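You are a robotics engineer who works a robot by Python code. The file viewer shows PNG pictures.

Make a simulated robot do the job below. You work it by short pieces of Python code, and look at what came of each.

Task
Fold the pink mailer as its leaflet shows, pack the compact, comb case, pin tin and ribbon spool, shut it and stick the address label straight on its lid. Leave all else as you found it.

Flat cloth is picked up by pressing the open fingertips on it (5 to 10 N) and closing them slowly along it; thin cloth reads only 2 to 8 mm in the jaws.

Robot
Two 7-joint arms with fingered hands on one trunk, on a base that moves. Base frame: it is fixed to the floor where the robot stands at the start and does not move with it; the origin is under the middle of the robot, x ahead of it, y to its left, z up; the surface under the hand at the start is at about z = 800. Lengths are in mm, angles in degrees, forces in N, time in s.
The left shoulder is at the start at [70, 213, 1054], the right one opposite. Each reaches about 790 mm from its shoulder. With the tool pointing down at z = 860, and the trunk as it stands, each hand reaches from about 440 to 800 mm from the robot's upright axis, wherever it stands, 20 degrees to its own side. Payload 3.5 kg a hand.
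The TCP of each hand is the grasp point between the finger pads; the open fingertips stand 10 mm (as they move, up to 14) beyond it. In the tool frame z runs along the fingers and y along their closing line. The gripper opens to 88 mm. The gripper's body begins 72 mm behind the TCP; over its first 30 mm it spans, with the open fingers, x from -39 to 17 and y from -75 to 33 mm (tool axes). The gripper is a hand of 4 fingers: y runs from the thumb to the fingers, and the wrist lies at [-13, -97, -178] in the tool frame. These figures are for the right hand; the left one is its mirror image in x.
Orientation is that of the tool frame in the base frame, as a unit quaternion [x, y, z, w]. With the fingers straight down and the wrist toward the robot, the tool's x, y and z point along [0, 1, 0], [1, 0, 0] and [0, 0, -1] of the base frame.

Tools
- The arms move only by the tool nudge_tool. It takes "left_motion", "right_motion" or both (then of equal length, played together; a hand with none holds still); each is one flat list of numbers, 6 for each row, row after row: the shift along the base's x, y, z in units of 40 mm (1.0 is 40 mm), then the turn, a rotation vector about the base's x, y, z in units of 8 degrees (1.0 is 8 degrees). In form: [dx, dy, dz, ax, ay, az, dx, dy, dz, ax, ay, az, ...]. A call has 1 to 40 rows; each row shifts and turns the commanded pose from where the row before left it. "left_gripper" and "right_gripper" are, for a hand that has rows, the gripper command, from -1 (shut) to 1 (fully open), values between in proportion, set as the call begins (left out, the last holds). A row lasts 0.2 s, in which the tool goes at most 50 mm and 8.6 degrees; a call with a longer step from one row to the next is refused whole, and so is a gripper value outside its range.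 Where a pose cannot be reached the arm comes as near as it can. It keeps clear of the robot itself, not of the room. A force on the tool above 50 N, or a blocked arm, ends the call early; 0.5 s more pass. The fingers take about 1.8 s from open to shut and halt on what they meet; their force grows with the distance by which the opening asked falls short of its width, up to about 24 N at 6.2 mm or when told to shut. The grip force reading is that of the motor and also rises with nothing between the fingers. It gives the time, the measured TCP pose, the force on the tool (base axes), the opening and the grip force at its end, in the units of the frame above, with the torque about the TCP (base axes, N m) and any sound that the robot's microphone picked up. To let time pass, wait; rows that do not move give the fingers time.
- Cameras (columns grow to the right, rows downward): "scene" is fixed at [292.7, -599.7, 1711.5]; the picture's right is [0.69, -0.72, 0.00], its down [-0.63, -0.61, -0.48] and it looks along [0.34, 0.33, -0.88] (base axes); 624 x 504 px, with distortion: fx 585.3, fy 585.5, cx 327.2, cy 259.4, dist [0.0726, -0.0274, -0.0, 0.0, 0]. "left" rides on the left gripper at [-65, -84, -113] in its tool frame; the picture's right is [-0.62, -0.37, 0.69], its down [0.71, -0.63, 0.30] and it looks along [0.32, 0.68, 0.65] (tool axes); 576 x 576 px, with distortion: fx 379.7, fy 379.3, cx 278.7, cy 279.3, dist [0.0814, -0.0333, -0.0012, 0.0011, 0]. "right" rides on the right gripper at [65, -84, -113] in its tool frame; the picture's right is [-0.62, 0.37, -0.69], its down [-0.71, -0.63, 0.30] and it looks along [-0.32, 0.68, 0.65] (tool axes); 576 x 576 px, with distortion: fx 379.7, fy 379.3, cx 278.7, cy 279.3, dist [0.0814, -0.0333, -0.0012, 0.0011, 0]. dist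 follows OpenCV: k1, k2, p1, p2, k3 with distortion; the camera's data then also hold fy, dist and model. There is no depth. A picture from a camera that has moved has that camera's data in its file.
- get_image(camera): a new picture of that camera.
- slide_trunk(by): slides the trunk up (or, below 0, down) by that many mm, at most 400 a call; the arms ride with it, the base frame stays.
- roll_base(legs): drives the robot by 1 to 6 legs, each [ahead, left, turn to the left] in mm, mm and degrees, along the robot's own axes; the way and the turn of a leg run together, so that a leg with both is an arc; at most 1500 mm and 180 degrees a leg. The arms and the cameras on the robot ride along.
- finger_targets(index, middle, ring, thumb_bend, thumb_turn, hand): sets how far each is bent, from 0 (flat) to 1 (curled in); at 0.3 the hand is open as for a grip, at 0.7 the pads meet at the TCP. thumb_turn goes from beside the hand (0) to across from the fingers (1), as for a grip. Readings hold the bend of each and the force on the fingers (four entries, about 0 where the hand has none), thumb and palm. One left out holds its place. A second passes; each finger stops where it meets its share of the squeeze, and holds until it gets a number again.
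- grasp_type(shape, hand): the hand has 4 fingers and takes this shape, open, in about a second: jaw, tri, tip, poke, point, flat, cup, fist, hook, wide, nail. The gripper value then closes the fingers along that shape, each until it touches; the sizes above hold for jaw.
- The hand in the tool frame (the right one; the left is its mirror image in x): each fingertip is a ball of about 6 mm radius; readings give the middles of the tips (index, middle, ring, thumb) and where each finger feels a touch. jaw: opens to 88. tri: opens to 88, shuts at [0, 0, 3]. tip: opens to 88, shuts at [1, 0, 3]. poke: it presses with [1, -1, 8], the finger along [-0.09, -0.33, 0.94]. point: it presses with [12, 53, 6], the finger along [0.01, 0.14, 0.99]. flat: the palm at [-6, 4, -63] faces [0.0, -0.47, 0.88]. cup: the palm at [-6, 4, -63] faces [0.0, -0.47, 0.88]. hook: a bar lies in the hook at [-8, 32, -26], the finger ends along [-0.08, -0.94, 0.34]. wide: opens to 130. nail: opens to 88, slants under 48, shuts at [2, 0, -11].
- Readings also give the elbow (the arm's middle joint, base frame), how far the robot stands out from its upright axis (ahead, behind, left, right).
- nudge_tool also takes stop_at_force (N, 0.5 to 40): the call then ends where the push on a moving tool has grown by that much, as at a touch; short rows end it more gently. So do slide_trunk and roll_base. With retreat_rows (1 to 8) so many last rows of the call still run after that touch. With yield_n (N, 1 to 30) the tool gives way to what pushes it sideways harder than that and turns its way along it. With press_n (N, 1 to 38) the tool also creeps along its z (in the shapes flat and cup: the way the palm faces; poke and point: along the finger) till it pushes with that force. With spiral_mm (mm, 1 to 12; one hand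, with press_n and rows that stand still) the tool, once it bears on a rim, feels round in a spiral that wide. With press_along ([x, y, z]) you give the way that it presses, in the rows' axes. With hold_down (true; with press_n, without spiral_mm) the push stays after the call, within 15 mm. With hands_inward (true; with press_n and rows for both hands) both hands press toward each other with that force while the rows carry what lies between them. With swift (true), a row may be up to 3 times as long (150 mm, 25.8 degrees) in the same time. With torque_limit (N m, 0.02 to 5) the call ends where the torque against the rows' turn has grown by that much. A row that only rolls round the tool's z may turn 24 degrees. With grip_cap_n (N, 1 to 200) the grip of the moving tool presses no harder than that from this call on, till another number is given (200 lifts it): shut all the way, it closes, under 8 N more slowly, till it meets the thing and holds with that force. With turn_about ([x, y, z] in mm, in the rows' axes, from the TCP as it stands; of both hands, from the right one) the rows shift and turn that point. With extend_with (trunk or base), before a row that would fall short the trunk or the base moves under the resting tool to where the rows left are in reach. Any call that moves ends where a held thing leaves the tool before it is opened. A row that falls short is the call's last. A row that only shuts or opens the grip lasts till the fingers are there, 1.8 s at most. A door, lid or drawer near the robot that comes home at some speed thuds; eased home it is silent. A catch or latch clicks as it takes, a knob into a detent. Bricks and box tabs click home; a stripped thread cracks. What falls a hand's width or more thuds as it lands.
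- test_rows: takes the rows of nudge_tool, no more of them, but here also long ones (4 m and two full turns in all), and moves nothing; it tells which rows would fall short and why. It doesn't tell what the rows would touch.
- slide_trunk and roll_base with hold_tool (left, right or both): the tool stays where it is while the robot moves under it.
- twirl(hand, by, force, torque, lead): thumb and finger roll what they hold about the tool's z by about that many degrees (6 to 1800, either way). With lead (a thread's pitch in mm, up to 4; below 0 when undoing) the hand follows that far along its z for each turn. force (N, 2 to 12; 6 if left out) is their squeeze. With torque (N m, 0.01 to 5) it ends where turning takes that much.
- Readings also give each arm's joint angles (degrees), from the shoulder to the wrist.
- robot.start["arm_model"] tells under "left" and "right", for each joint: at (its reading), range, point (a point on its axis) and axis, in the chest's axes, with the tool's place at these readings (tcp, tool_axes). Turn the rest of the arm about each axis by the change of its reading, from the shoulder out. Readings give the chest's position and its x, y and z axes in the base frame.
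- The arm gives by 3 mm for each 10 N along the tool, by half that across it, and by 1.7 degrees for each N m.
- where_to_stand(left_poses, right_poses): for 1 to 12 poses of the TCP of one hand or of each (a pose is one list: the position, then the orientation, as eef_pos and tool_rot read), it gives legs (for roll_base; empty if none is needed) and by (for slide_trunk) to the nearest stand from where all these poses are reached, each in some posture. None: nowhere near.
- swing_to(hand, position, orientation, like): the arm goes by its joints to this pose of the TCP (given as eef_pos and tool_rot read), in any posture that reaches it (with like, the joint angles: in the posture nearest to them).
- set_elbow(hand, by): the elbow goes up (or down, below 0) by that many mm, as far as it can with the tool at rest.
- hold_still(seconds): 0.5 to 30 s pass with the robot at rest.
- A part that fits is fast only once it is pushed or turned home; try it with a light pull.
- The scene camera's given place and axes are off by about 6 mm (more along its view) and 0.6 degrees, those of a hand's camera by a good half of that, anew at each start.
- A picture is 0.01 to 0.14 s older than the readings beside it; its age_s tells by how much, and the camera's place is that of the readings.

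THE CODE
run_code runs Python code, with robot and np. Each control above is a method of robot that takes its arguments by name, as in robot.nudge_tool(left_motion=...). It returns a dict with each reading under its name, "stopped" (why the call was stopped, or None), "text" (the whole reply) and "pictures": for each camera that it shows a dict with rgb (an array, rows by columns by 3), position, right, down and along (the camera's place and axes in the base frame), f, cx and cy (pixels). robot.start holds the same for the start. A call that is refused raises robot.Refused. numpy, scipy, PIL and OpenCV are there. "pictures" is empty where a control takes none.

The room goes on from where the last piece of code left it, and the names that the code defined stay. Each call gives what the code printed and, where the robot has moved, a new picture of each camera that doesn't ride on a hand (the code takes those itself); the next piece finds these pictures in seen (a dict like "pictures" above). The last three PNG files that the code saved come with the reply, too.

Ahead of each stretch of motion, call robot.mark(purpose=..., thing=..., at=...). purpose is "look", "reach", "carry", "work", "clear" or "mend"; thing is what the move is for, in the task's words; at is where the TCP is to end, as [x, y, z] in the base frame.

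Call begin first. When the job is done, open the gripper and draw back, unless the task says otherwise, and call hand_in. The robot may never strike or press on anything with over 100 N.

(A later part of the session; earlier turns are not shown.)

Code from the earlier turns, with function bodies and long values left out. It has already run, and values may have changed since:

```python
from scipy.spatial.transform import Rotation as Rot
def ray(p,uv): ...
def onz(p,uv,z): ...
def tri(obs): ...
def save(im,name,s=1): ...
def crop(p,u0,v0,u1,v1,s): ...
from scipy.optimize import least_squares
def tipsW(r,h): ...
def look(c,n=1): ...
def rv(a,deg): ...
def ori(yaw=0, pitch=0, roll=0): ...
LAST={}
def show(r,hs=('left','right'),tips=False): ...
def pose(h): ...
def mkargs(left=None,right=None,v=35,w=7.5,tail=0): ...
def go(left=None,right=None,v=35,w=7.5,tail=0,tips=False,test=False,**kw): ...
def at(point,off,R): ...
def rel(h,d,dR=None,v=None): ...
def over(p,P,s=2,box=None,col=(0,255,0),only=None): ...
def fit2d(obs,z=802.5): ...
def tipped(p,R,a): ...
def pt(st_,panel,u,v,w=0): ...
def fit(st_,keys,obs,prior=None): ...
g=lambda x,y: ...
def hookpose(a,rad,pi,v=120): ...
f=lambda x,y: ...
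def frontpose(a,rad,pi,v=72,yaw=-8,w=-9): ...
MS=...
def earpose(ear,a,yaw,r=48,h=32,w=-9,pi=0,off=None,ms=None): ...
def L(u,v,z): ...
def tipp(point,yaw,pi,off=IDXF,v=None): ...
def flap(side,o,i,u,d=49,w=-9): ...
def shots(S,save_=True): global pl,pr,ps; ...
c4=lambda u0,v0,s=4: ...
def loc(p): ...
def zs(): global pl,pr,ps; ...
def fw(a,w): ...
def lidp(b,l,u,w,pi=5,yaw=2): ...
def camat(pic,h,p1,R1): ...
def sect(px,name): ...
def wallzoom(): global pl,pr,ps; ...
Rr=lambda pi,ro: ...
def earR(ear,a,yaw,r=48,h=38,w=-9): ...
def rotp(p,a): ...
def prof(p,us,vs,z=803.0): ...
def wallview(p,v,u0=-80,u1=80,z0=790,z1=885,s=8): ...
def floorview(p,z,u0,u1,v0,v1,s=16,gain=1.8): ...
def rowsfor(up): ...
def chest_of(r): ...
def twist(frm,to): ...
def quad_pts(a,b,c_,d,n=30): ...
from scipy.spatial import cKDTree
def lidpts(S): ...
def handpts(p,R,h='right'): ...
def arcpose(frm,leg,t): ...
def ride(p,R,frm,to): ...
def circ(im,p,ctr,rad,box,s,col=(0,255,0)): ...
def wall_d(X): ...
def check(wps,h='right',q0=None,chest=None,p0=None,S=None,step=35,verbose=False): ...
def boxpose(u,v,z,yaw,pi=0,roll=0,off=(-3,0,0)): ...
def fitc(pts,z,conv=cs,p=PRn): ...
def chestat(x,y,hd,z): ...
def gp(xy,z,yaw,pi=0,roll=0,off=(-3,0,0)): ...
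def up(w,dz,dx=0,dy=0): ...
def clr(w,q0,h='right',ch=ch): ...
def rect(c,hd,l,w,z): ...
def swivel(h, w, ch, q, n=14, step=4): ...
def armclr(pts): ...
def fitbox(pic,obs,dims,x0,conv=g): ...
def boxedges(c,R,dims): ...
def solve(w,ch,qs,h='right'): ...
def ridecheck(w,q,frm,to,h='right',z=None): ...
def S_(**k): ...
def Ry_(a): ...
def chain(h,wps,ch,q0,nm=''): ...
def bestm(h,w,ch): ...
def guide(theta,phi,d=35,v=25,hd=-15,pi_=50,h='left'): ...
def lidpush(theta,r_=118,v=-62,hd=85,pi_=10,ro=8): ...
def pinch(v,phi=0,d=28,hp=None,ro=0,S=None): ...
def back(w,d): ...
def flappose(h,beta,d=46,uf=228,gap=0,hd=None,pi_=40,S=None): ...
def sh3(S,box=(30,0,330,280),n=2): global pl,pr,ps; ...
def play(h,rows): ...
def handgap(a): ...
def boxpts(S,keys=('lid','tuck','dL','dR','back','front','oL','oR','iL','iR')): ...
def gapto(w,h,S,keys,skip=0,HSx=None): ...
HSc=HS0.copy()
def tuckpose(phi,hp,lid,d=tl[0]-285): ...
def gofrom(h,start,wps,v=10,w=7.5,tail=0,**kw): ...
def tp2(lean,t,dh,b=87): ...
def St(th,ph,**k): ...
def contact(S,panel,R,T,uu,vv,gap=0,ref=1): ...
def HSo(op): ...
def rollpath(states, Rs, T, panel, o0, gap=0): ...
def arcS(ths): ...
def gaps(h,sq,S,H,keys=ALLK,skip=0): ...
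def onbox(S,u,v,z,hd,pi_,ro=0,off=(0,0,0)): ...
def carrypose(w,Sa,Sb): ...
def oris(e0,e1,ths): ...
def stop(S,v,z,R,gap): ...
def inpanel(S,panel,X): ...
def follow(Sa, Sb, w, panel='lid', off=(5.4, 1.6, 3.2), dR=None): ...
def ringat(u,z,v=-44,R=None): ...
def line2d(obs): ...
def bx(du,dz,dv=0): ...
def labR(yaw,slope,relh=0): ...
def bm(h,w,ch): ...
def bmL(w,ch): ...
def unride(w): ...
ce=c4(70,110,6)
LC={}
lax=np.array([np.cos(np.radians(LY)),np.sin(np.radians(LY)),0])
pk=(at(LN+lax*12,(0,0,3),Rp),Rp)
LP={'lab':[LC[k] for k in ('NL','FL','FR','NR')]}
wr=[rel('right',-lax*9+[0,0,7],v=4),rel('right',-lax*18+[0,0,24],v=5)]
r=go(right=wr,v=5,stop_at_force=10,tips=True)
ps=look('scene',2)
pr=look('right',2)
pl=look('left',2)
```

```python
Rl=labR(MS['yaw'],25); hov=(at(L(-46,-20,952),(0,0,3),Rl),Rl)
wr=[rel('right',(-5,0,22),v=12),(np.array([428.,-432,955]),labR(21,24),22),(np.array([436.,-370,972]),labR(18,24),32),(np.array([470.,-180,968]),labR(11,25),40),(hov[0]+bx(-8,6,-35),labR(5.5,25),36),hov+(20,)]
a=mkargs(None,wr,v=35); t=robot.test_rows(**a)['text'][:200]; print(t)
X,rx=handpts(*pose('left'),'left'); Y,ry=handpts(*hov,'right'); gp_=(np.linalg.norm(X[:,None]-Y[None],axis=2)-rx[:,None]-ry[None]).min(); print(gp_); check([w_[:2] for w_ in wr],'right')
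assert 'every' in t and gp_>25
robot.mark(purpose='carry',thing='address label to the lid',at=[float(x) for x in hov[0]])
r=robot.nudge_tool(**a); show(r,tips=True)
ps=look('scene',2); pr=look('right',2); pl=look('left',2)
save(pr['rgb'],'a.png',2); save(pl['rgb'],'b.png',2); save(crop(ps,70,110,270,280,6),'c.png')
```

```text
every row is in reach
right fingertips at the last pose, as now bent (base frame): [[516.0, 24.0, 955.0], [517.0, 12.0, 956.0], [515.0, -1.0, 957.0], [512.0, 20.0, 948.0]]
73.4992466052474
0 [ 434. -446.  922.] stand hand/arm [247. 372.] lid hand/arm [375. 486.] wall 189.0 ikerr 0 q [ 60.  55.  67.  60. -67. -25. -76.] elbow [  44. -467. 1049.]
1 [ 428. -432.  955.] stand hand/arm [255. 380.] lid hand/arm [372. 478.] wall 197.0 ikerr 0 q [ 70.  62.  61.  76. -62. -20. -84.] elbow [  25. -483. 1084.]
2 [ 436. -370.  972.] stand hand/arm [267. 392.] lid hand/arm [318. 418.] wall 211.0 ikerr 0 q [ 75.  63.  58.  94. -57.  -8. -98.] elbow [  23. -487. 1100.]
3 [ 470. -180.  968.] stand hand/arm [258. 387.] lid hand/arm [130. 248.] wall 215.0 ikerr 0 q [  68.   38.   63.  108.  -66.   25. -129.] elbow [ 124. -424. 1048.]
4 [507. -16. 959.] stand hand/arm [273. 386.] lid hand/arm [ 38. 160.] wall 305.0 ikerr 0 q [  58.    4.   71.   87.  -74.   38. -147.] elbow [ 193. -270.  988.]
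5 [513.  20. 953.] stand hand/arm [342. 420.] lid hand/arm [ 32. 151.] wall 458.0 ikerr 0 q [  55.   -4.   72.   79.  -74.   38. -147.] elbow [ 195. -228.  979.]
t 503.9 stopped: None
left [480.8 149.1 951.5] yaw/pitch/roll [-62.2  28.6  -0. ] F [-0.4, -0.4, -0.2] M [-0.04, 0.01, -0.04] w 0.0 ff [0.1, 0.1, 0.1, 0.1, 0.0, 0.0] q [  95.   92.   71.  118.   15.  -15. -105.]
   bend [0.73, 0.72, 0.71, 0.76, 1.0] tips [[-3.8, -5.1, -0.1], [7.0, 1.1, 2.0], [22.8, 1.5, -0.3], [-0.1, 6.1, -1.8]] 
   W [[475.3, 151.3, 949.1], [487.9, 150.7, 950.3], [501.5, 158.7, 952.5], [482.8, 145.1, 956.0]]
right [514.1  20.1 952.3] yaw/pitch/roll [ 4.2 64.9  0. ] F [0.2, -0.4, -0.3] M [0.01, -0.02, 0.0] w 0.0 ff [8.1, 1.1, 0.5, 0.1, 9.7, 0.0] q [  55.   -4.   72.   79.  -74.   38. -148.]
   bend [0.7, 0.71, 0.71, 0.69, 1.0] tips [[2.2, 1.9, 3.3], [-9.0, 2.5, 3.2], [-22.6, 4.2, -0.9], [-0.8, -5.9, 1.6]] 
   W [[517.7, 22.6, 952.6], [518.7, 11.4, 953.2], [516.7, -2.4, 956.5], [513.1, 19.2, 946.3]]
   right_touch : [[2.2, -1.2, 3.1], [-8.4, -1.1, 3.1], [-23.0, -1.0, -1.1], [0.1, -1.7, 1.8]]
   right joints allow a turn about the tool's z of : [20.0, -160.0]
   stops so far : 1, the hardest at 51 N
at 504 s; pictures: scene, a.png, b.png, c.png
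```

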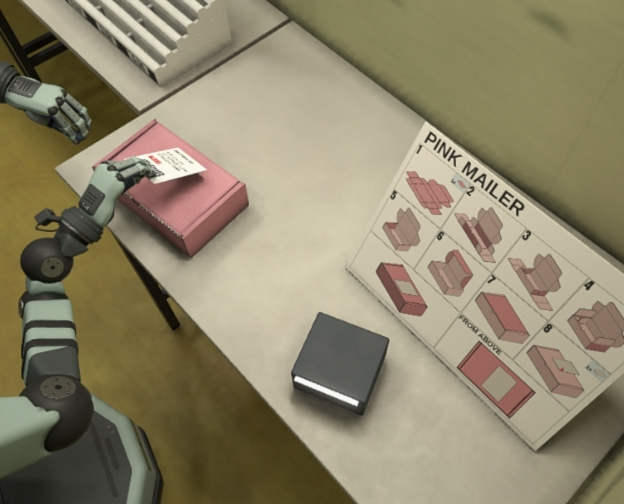

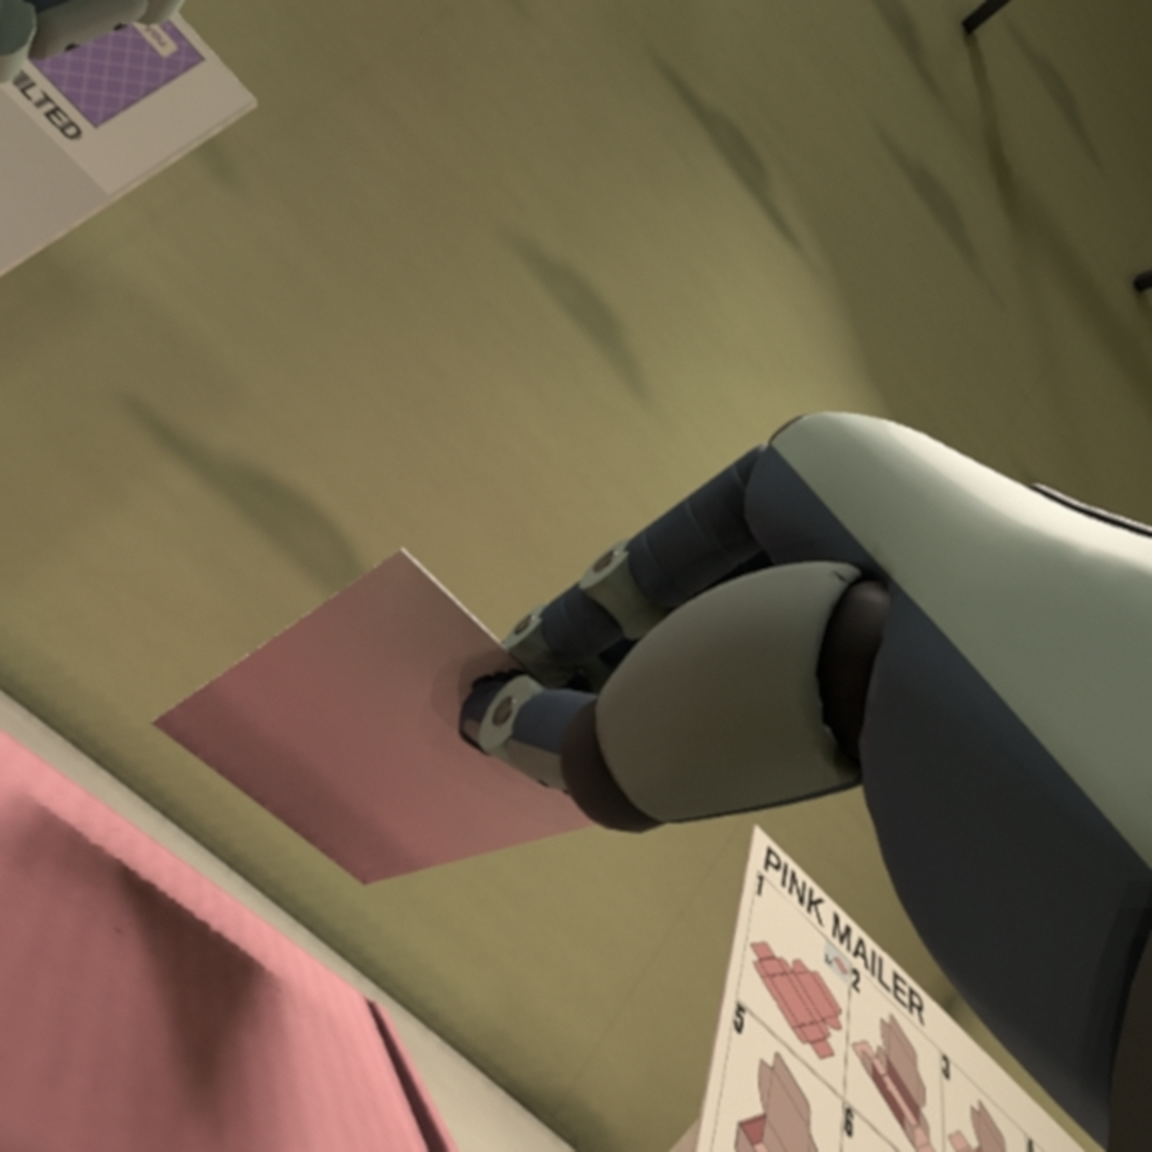

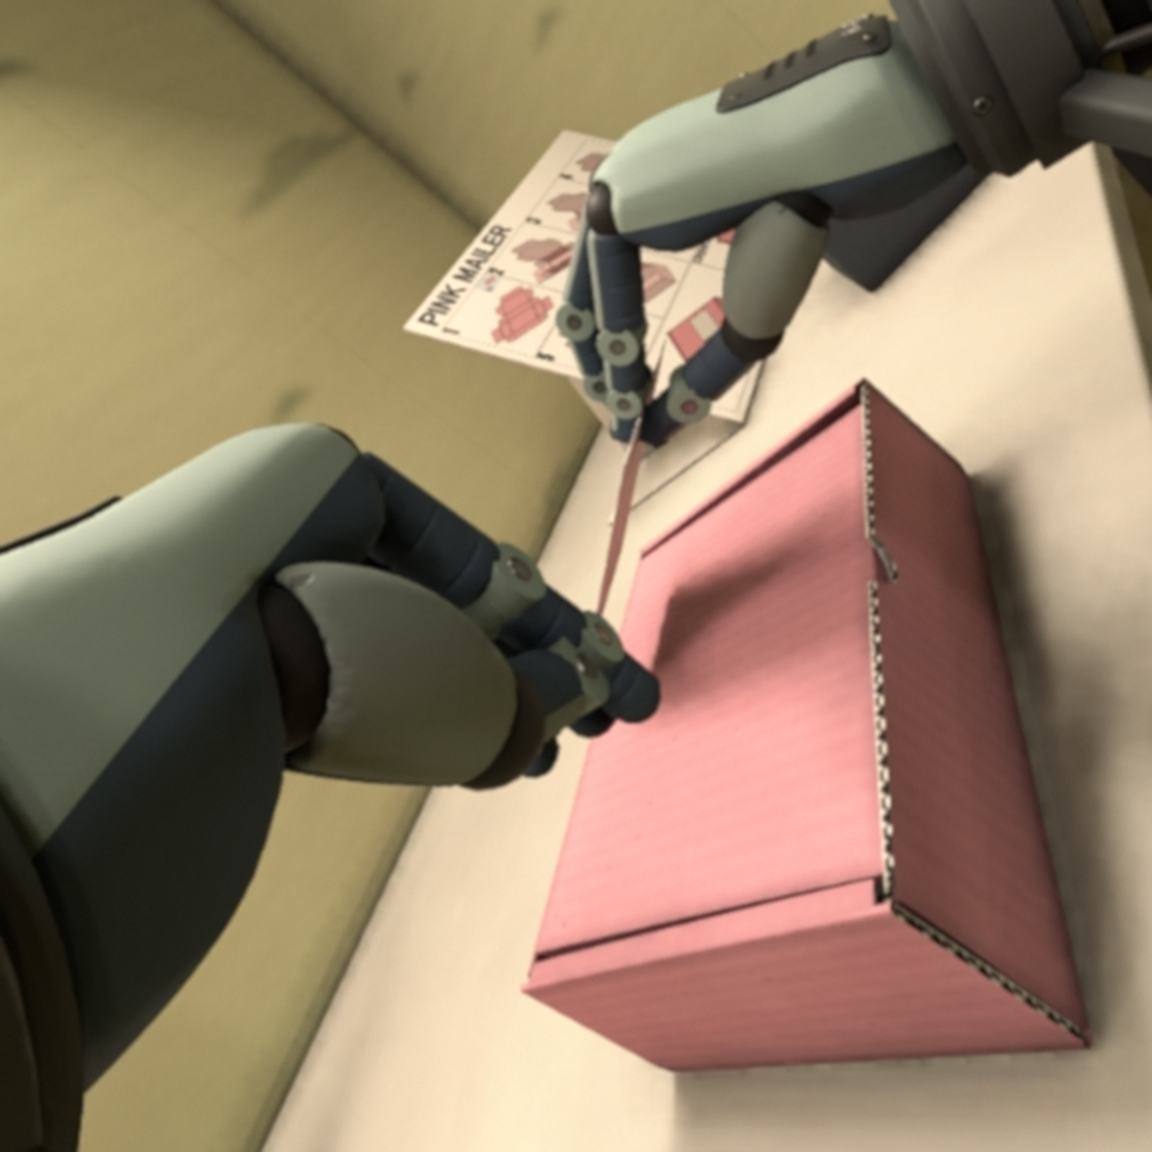

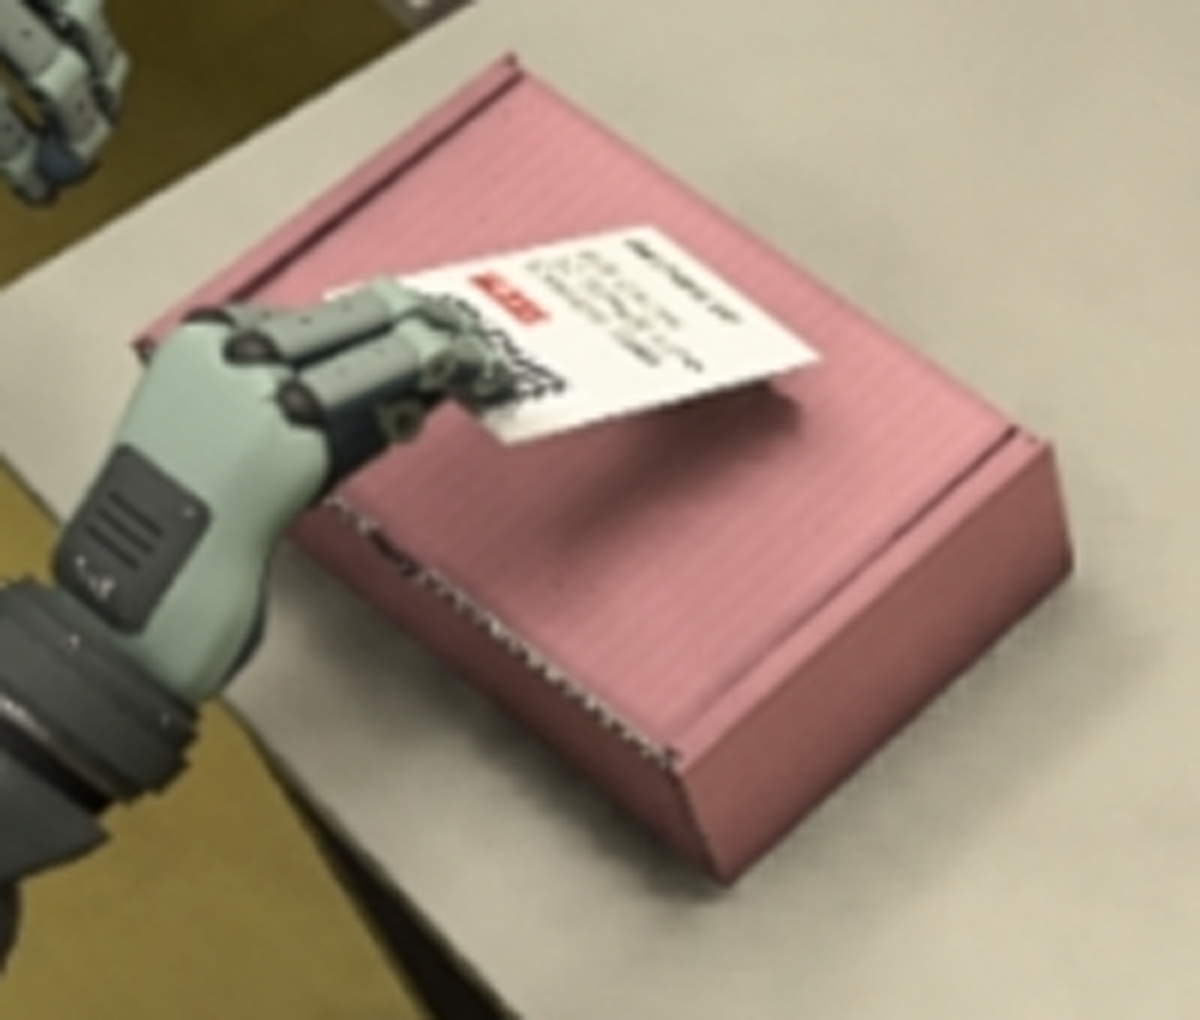

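```python
LBC={'NL':(-57,38,0),'FL':(57,38,0),'FR':(57,-38,0),'NR':(-57,-38,0)}
def fitlab(obs,x0):
    def T(x): return x[:3],Rot.from_euler('ZYX',x[3:],degrees=True).as_matrix()
    def rs(x):
        c,R=T(x); return np.concatenate([np.cross(ray(p,[px])[0],c+R@np.array(LBC[k],float)-p['position']) for k,p,px in obs])
    s=least_squares(rs,x0); c,R=T(s.x); print('centre',loc(c)[0],'yaw rel, slope, roll',(s.x[3:]-[MS['yaw'],0,0]).round(1),'res',np.linalg.norm(s.fun.reshape(-1,3),axis=1).round(1))
    print({k:loc(c+R@np.array(v,float))[0].tolist() for k,v in LBC.items()}); return c,R
ob_r=[('NL',pr,g(402,548)),('FL',pr,g(153,721)),('FR',pr,g(366,884))]; ob_s=[('NL',ps,ce(325,291)),('FL',ps,ce(648,226)),('FR',ps,ce(822,358)),('NR',ps,ce(506,443))]
x0=np.array([555,22,930,4,28,0.])
cLb,RLb=fitlab(ob_r+ob_s,x0); fitlab(ob_s,x0); fitlab(ob_r,x0)
p,R=pose('right'); print('pinch in label frame',RLb.T@(p+R@np.array([0.7,-2,2.5])-cLb))
Cn=onz(ps,[ce(135,343),ce(510,53),ce(1053,443),ce(682,777)],871); print(loc(Cn))
print('lid z',[tri([(ps,ce(a_,b_)),(pl,g(c_,d_))]) for a_,b_,c_,d_ in ((173,362,876,878),(522,77,537,957))])
```

```text
centre [ -6.5 -21.7 124. ] yaw rel, slope, roll [-2.7 30.4 -1.5] res [0.5 0.4 0.2 0.9 0.6 0.7 0.2]
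{'NL': [-54.3, 18.6, 152.0], 'FL': [43.9, 14.0, 94.3], 'FR': [41.4, -62.0, 96.1], 'NR': [-56.9, -57.3, 153.7]}
centre [ -3.6 -15.8 116.4] yaw rel, slope, roll [-2.7 30.4 -1.2] res [0.4 0.4 0.4 0.4]
{'NL': [-51.3, 24.5, 144.6], 'FL': [46.9, 19.8, 86.9], 'FR': [44.1, -56.1, 88.2], 'NR': [-54.1, -51.4, 146.0]}
centre [ -5.5 -22.  123.9] yaw rel, slope, roll [-2.8 30.1 -1.4] res [0. 0. 0.]
{'NL': [-53.4, 18.4, 151.7], 'FL': [45.1, 13.6, 94.5], 'FR': [42.4, -62.3, 96.1], 'NR': [-56.1, -57.6, 153.3]}
pinch in label frame [-45.64   0.7   -0.2 ]
[[ -74.1  116.5   68.5]
 [  74.6  116.9   68.5]
 [  74.6 -116.6   68.5]
 [ -75.2 -116.8   68.5]]
lid z [(array([482.87, 146.01, 865.09]), [0.6352837735786823, 0.635283773578759]), (array([622.41, 156.12, 869.14]), [0.48380203092614726, 0.4838020309260684])]
at 504 s; pictures: none, as the robot has not moved
```

```python
p,R=pose('right')
X,e=tri([(pr,g(503,710)),(pl,g(689,406))]); print('IP hub',R.T@(X-p),e)
# thumb's lower outline as seen from the left, taken in the plane x_tool=0
def onplane(pic,px,p0,n):
    d=ray(pic,[px])[0]; return pic['position']+d*((p0-pic['position'])@n)/(d@n)
TH=np.array([R.T@(onplane(pl,g(*q),p,R[:,0])-p) for q in ((652,447),(668,441),(700,425),(712,405),(745,372),(778,350),(812,280))]); print(TH.round(1))
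pinT=R.T@(cLb+RLb@np.array([-45.6,0.7,0])-p); print(pinT)
for pi_ in (65,60,55): print(pi_,((TH-pinT)@ori(0,pi_).T)[:,[0,2]].round(1).tolist())
print(LAST['left_fingertips'])
```

```text
IP hub [ 10.15 -16.46 -16.15] [0.3129350404886815, 0.31293504048876336]
[[ -0.   -9.5   9.7]
 [  0.  -14.1   5.3]
 [ -0.  -22.5  -4.5]
 [  0.  -23.8 -13.1]
 [ -0.  -29.6 -27.6]
 [  0.  -36.3 -37.5]
 [ -0.  -37.  -59.9]]
[ 0.7  -1.8   2.56]
65 [[3.2, -10.0], [-2.7, -12.3], [-15.1, -15.7], [-23.5, -13.3], [-39.0, -12.5], [-50.8, -14.3], [-71.5, -5.5]]
60 [[2.3, -10.2], [-3.7, -12.0], [-16.5, -14.3], [-24.5, -11.2], [-40.0, -9.0], [-51.9, -9.8], [-71.7, 0.7]]
55 [[1.4, -10.4], [-4.8, -11.7], [-17.6, -12.9], [-25.4, -9.0], [-40.6, -5.5], [-52.6, -5.3], [-71.3, 7.0]]
[[-3.8, -5.1, -0.1], [7.0, 1.1, 2.0], [22.8, 1.5, -0.3], [-0.1, 6.1, -1.8]]
at 504 s; pictures: none, as the robot has not moved
```

```python
ZL=870.0
p,R=pose('right')
Rt=Rot.from_euler('ZYX',[MS['yaw']-0.1,30.4,0],degrees=True).as_matrix(); Rh=Rt@RLb.T@R
def laypose(h,dp=0,uf=56.2,v=-20.5+0.7):
    Rr=Ry_(dp)@Rh; return (at(L(uf-np.sqrt(102.6**2-min(h,52)**2),v,ZL+h),pinT,Rr),Rr)
wr=[laypose(66)+(9,),laypose(54)+(7,),laypose(46)+(8,),laypose(38,-0.5)+(9,),laypose(30,-1.5)+(9,),laypose(23,-2)+(8,)]
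TLc=np.array(LAST['left_fingertips']); RLp=ori(MS['yaw']-72,26,0); print((TLc@RLp.T).round(1))
def idxat(u,v,z,R=None):
    R=RLp if R is None else R; return (at(L(u,v,z),TLc[0],R),R)
hL=idxat(38,-20.5,ZL+4+6+11)
wl=[(hL[0]+bx(-10,32,55),ori(-66,27)),(hL[0]+bx(0,10,10),RLp),hL]
a=mkargs(wl,wr,v=25,w=5); t=robot.test_rows(**a)['text'][:22]; print(t,handgap(a),len(a['left_motion'])//6)
sq=play('right',a['right_motion']); print([w_[0].round(1) for w_ in sq[-3:]])
H=HSc; X=sq[-1][0]+H[:,:3]@sq[-1][1].T; print(np.c_[loc(X),H[:,3]][8:].round())
check([w_[:2] for w_ in wl],'left'); check([wr[-1][:2]],'right');
```

```text
[[-5.3  2.8 -2.1]
 [ 7.2  0.9 -1.3]
 [21.6  7.5  0.9]
 [ 1.7 -4.4  4.3]]
every row is in reach
 [61, 48, 35, 28, 29, 37, 38, 37, 38, 37] 10
[array([520.8,  19.8, 910.7]), array([518.1,  19.6, 902.7]), array([516.2,  19.4, 895.8])]
[[ -89.  -22.   85.   16.]
 [-125.  -34.  112.   30.]
 [-157.  -34.   94.   32.]
 [-193.  -38.   97.   40.]
 [-247.  -40.   88.   46.]
 [-186.   41.   72.   22.]
 [-207.   47.   64.   22.]
 [-192.    5.   84.   16.]]
0 [590.  77. 925.] stand hand/arm [345. 535.] lid hand/arm [ 25. 147.] wall 410.0 ikerr 0 q [  90.   62.   70.   87.    8.  -22. -100.] elbow [ 311.  395. 1146.]
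1 [604.  33. 903.] stand hand/arm [295. 483.] lid hand/arm [  4. 112.] wall 396.0 ikerr 0 q [ 87.  53.  70.  79.   7. -22. -99.] elbow [ 337.  356. 1135.]
2 [604.  23. 893.] stand hand/arm [284. 472.] lid hand/arm [ -5. 100.] wall 395.0 ikerr 0 q [ 86.  51.  71.  78.   6. -21. -99.] elbow [ 342.  347. 1129.]
0 [516.  19. 896.] stand hand/arm [333. 413.] lid hand/arm [ -3. 135.] wall 482.0 ikerr 0 q [  50.   -4.   71.   69.  -69.   33. -137.] elbow [ 179. -221.  961.]
at 504 s; pictures: scene
```

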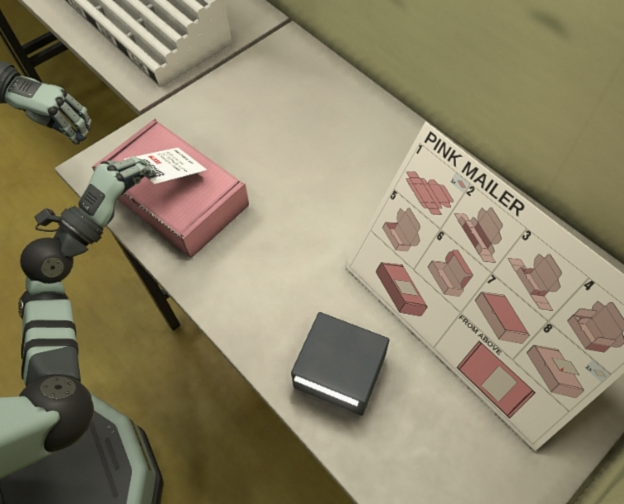

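```python
wl=[(hL[0]+bx(-8,75,50),ori(-66,27)),(hL[0]+bx(0,22,14),RLp),hL]
a=mkargs(wl,wr,v=25,w=5); t=robot.test_rows(**a)['text'][:22]; hg=handgap(a); print(t,hg)
gl=[]
for wl_,wr_ in zip(play('left',a['left_motion']),play('right',a['right_motion'])):
    pn=wr_[0]+wr_[1]@pinT; h=min(52,pn[2]-ZL); far=pn+bx(np.sqrt(102.6**2-h**2),-h)
    G=np.array([pn+(far-pn)*s+bx(0,0,v) for s in np.linspace(-.11,1,20) for v in np.linspace(-38,38,12)])
    Q=HSc.copy(); Q[:,0]*=-1; X=wl_[0]+Q[:,:3]@wl_[1].T; gl.append(int((cKDTree(G).query(X)[0]-Q[:,3]).min()))
print(gl)
assert 'every' in t and min(hg)>=25 and min(gl)>=6
robot.mark(purpose='carry',thing='address label onto the lid',at=[float(x) for x in wr[-1][0]])
r=robot.nudge_tool(**a); show(r,tips=True)
ps=look('scene',2); pr=look('right',2); pl=look('left',2)
TG={'t':[L(u,v,ZL+0.5) for u,v in ((-57.8,17.5),(56.2,17.5),(56.2,-58.5),(-57.8,-58.5))]}
save(over(pr,TG,2),'a.png'); save(over(pl,TG,2),'b.png'); save(over(ps,TG,6,(70,110,270,280)),'c.png')
```

```text
every row is in reach
 [58, 43, 28, 21, 29, 45, 44, 43, 39, 38, 37]
[64, 51, 43, 43, 52, 62, 49, 37, 25, 16, 7]
Traceback (most recent call last):
  File "code297", line 9, in <module>
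    assert 'every' in t and min(hg)>=25 and min(gl)>=6
           ^^^^^^^^^^^^^^^^^^^^^^^^^^^^^^^^^^^^^^^^^^^
AssertionError
at 504 s; pictures: scene
```

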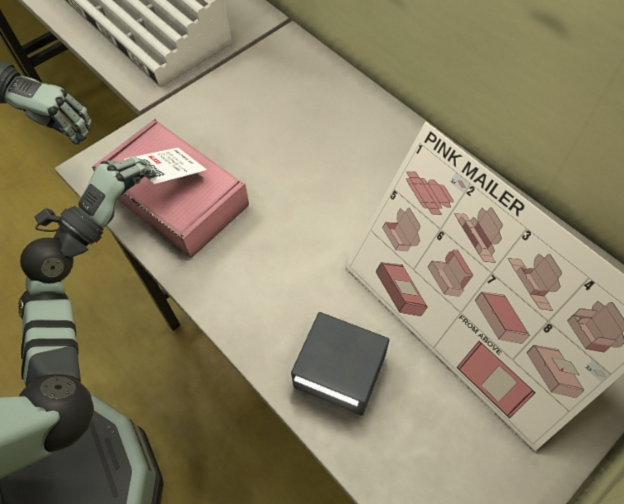

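```python
def hgap2(a,HL=HSc,HR=HSc):
    o=[]
    for l,r_ in zip(play('left',a['left_motion']),play('right',a['right_motion'])):
        Q=HL.copy(); Q[:,0]*=-1; X=l[0]+Q[:,:3]@l[1].T; Y=r_[0]+HR[:,:3]@r_[1].T
        D=np.linalg.norm(X[:,None]-Y[None],axis=2)-Q[:,3][:,None]-HR[:,3][None]; o.append((int(D.min()),)+tuple(int(i) for i in np.unravel_index(D.argmin(),D.shape)))
    return o
wl=[(hL[0]+bx(-12,95,62),ori(-66,27)),(hL[0]+bx(0,26,16),RLp),hL]
a=mkargs(wl,wr,v=25,w=5); t=robot.test_rows(**a)['text'][:22]; hg=hgap2(a); print(t,hg)
gl=[]
for wl_,wr_ in zip(play('left',a['left_motion']),play('right',a['right_motion'])):
    pn=wr_[0]+wr_[1]@pinT; h=min(52,pn[2]-ZL); far=pn+bx(np.sqrt(102.6**2-h**2),-h)
    G=np.array([pn+(far-pn)*s+bx(0,0,v) for s in np.linspace(-.11,1,20) for v in np.linspace(-38,38,12)])
    Q=HSc.copy(); Q[:,0]*=-1; X=wl_[0]+Q[:,:3]@wl_[1].T; gl.append(int((cKDTree(G).query(X)[0]-Q[:,3]).min()))
print(gl)
assert 'every' in t and min(x[0] for x in hg)>=25 and min(gl)>=6
robot.mark(purpose='carry',thing='address label onto the lid',at=[float(x) for x in wr[-1][0]])
r=robot.nudge_tool(**a); show(r,tips=True)
ps=look('scene',2); pr=look('right',2); pl=look('left',2)
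TG={'t':[L(u,v,ZL+0.5) for u,v in ((-57.8,17.5),(56.2,17.5),(56.2,-58.5),(-57.8,-58.5))]}
save(over(pr,TG,2),'a.png'); save(over(pl,TG,2),'b.png'); save(over(ps,TG,6,(70,110,270,280)),'c.png')
```

```text
every row is in reach
 [(87, 4, 4), (79, 4, 4), (71, 0, 4), (67, 0, 4), (70, 0, 4), (79, 0, 4), (69, 0, 0), (62, 0, 0), (61, 0, 0), (62, 8, 0), (58, 8, 0), (55, 8, 0)]
[66, 56, 52, 55, 65, 78, 65, 53, 41, 29, 18, 7]
t 507.0 stopped: None
left [600.8  22.4 893.9] yaw/pitch/roll [-67.6  26.   -0.2] F [0.1, -0.1, -0.1] M [-0.04, -0.02, -0.01] w 0.0 ff [0.0, 0.0, 0.0, 0.0, 0.1, 0.1] q [ 86.  52.  72.  81.   7. -19. -99.]
   bend [0.73, 0.72, 0.71, 0.76, 1.0] tips [[-3.8, -5.1, -0.1], [7.0, 1.1, 2.0], [22.8, 1.5, -0.3], [-0.1, 6.1, -1.8]] 
   W [[595.5, 25.2, 891.8], [608.0, 23.3, 892.6], [622.3, 30.0, 894.7], [602.5, 18.0, 898.2]]
right [516.4  19.3 897.7] yaw/pitch/roll [ 5.7 62.9  1.4] F [-0.2, -0.4, -0.3] M [0.04, -0.02, 0.0] w 0.0 ff [8.5, 1.4, 0.1, 0.0, 9.6, 0.0] q [  50.   -3.   72.   72.  -70.   33. -139.]
   bend [0.7, 0.71, 0.7, 0.69, 1.0] tips [[2.5, 2.0, 3.1], [-9.1, 3.0, 3.2], [-22.7, 6.0, -0.7], [-0.8, -5.9, 1.6]] 
   W [[519.8, 22.1, 898.1], [521.5, 10.6, 898.7], [520.8, -3.2, 902.8], [515.2, 18.5, 891.7]]
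   right_touch : [[1.9, -0.8, 4.1], [-8.7, -0.9, 3.9], None, [0.5, -2.4, 0.9]]
   left joints allow a turn about the tool's z of : [80.0, -160.0]
   right joints allow a turn about the tool's z of : [20.0, -150.0]
   stops so far : 1, the hardest at 51 N
at 507 s; pictures: scene, a.png, b.png, c.png
```

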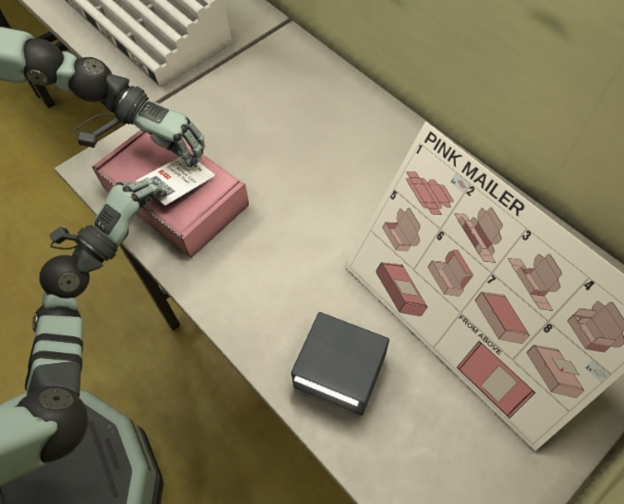

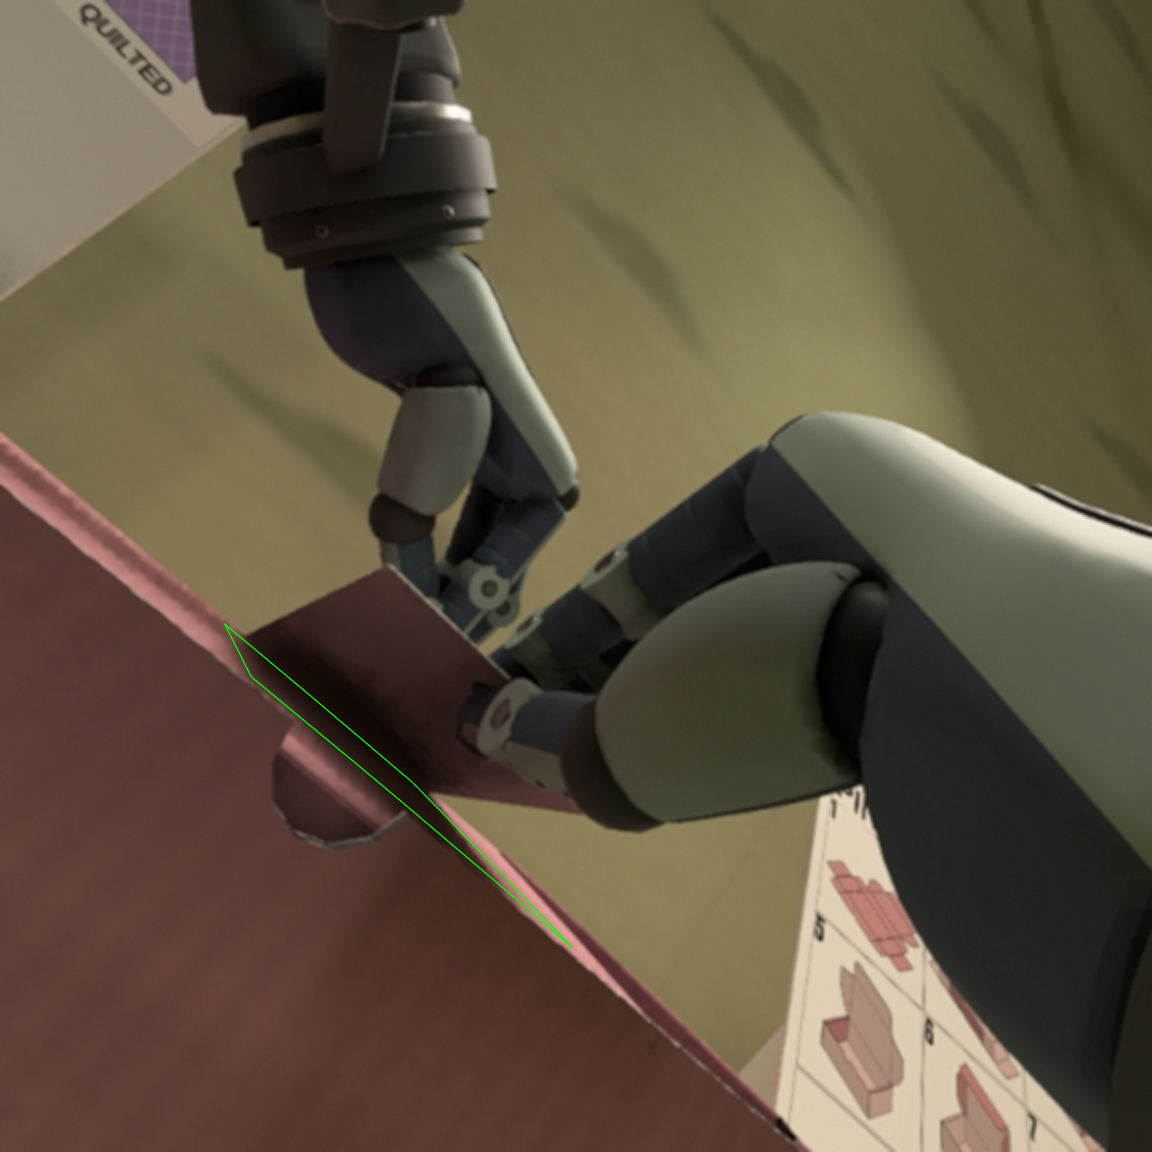

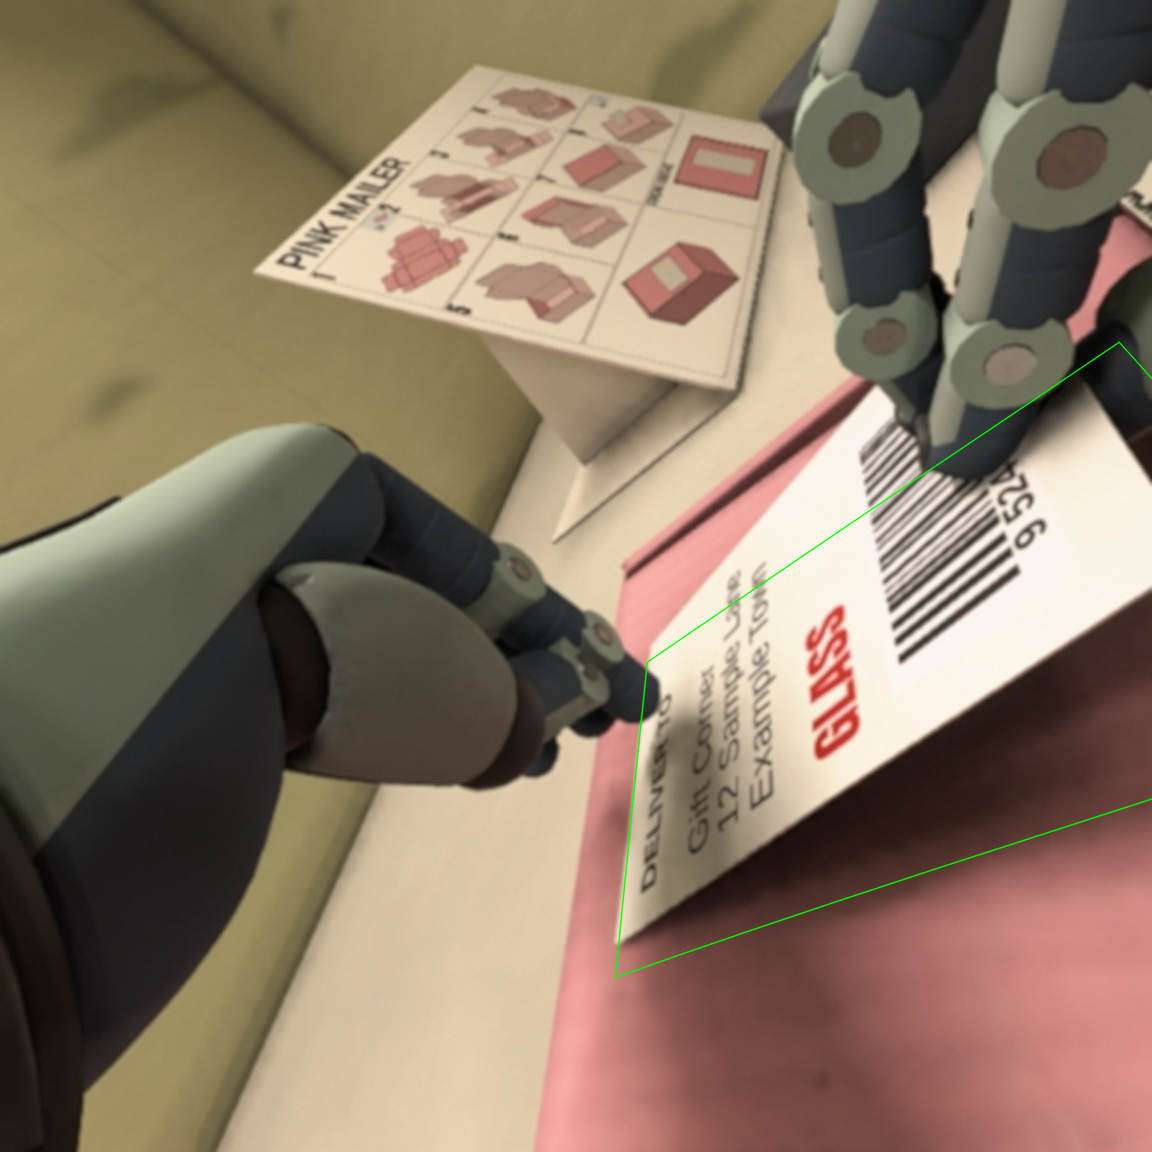

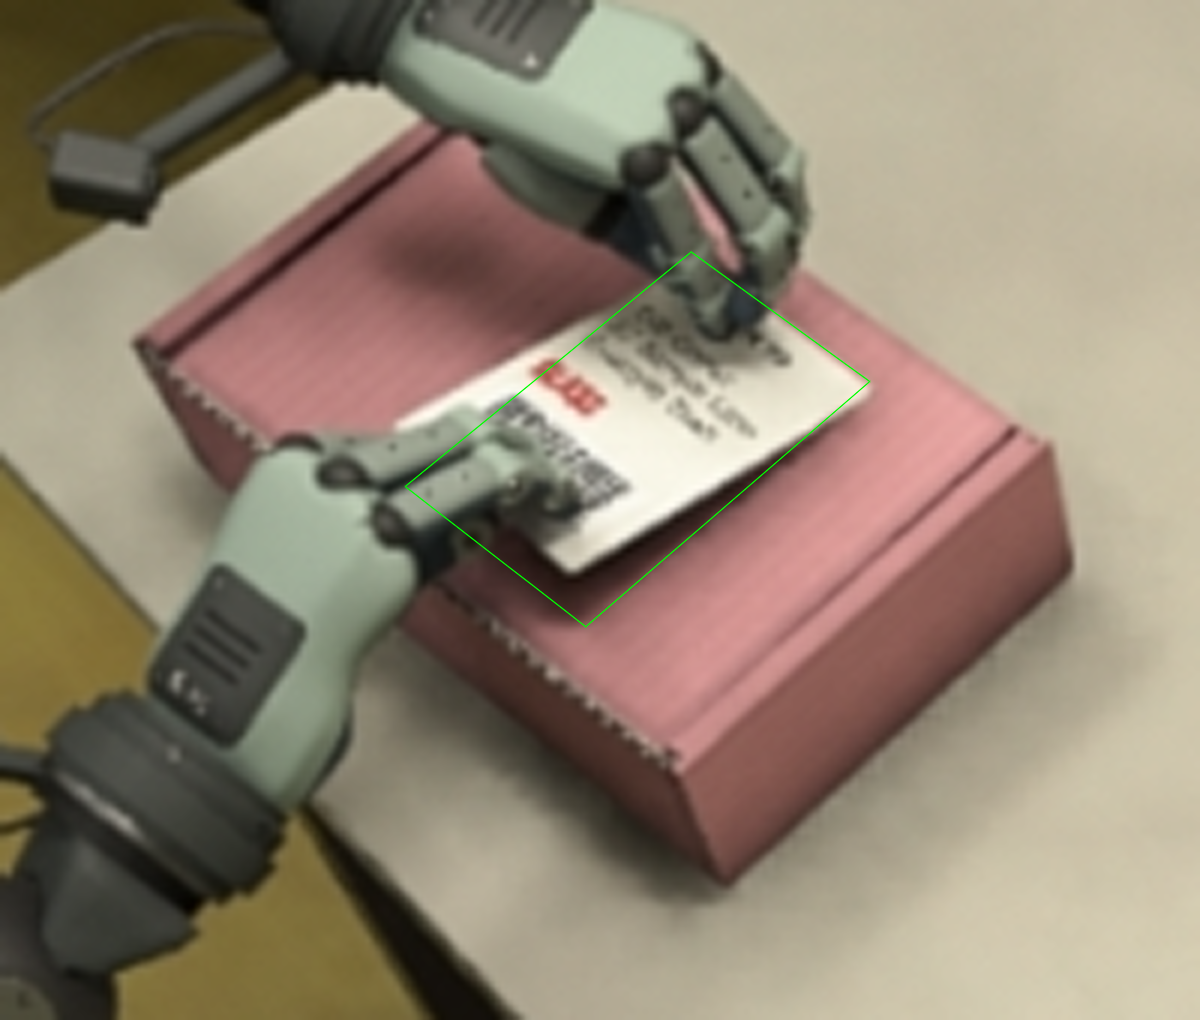

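```python
ob_r=[('NL',pr,g(388,566)),('FL',pr,g(243,637)),('FR',pr,g(431,793))]; ob_s=[('NL',ps,ce(395,424)),('FR',ps,ce(873,394)),('NR',ps,ce(570,576))]; ob_l=[('FL',pl,g(615,943)),('FR',pl,g(652,650))]
x0=np.array([560,22,885,4,14,0.])
cLb2,RLb2=fitlab(ob_r+ob_s+ob_l,x0); fitlab(ob_r,x0); fitlab(ob_s,x0)
print('left cam far corners',loc(onz(pl,[g(615,943),g(652,650)],870.5)).tolist(),'lid rear edge',loc(onz(pl,[g(622,572),g(590,800),g(535,1150)],870)).tolist())
print('scene FR',loc(onz(ps,[ce(873,394)],870.5)))
```

```text
centre [ -0.1 -24.7  81.8] yaw rel, slope, roll [-1.4 13.6  0.4] res [0.9 0.9 1.3 1.1 1.3 0.7 0.  2. ]
{'NL': [-54.5, 14.6, 95.4], 'FL': [56.3, 11.9, 68.7], 'FR': [54.4, -64.0, 68.2], 'NR': [-56.4, -61.4, 95.0]}
centre [ -0.2 -25.6  82.2] yaw rel, slope, roll [-1.4 13.5 -0.6] res [0. 0. 0.]
{'NL': [-54.7, 13.8, 95.0], 'FL': [56.1, 11.1, 68.5], 'FR': [54.4, -64.9, 69.3], 'NR': [-56.4, -62.2, 95.8]}
centre [  5.  -14.5  68.4] yaw rel, slope, roll [-2.  12.3  2. ] res [0. 0. 0.]
{'NL': [-49.0, 25.5, 81.8], 'FL': [62.3, 21.5, 57.6], 'FR': [59.1, -54.4, 55.0], 'NR': [-52.3, -50.4, 79.3]}
left cam far corners [[57.2, 11.4, 68.0], [54.6, -61.6, 68.0]] lid rear edge [[74.7, -109.8, 67.5], [73.0, -25.2, 67.5], [73.8, 40.5, 67.5]]
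scene FR [[ 53.5 -63.   68. ]]
at 507 s; pictures: none, as the robot has not moved
```

```python
p,R=pose('right'); pn=p+R@pinT; R2=rv([0,0,1],1.8)@R
wr=[(at(pn+bx(0.5,-2,2.6),pinT,R2),R2)]
r=go(left=[rel('left',bx(4,-7))],right=wr,v=3,w=1); print(loc(tipsW(r,'left'))[0])
ps=look('scene',2); pr=look('right',2); pl=look('left',2)
save(over(pr,TG,2),'a.png'); save(over(pl,TG,2),'b.png'); save(over(ps,TG,6,(70,110,270,280)),'c.png')
```

```text
t 508.1 stopped: None
left [607.9  23.2 886.7] yaw/pitch/roll [-67.7  26.   -0.2] F [-0.1, -0.5, 0.7] M [0.0, 0.04, 0.01] w 0.0 ff [0.0, 0.1, 0.1, 0.1, 0.0, 0.0] q [  85.   51.   72.   78.    6.  -21. -100.]
right [517.   20.3 895.3] yaw/pitch/roll [ 7.7 63.   1.4] F [0.1, -1.3, -0.2] M [0.04, -0.04, -0.03] w 0.0 ff [8.7, 1.5, 0.0, 0.0, 9.7, 0.0] q [  50.   -3.   71.   72.  -68.   32. -137.]
   right_touch : [[1.4, -0.7, 4.0], [-8.4, -1.1, 3.6], None, [0.4, -2.8, 0.1]]
   left joints allow a turn about the tool's z of : [70.0, -160.0]
   right joints allow a turn about the tool's z of : [20.0, -150.0]
   stops so far : 1, the hardest at 51 N
[ 41.4 -20.4  82.1]
at 508 s; pictures: scene, a.png, b.png, c.png
```

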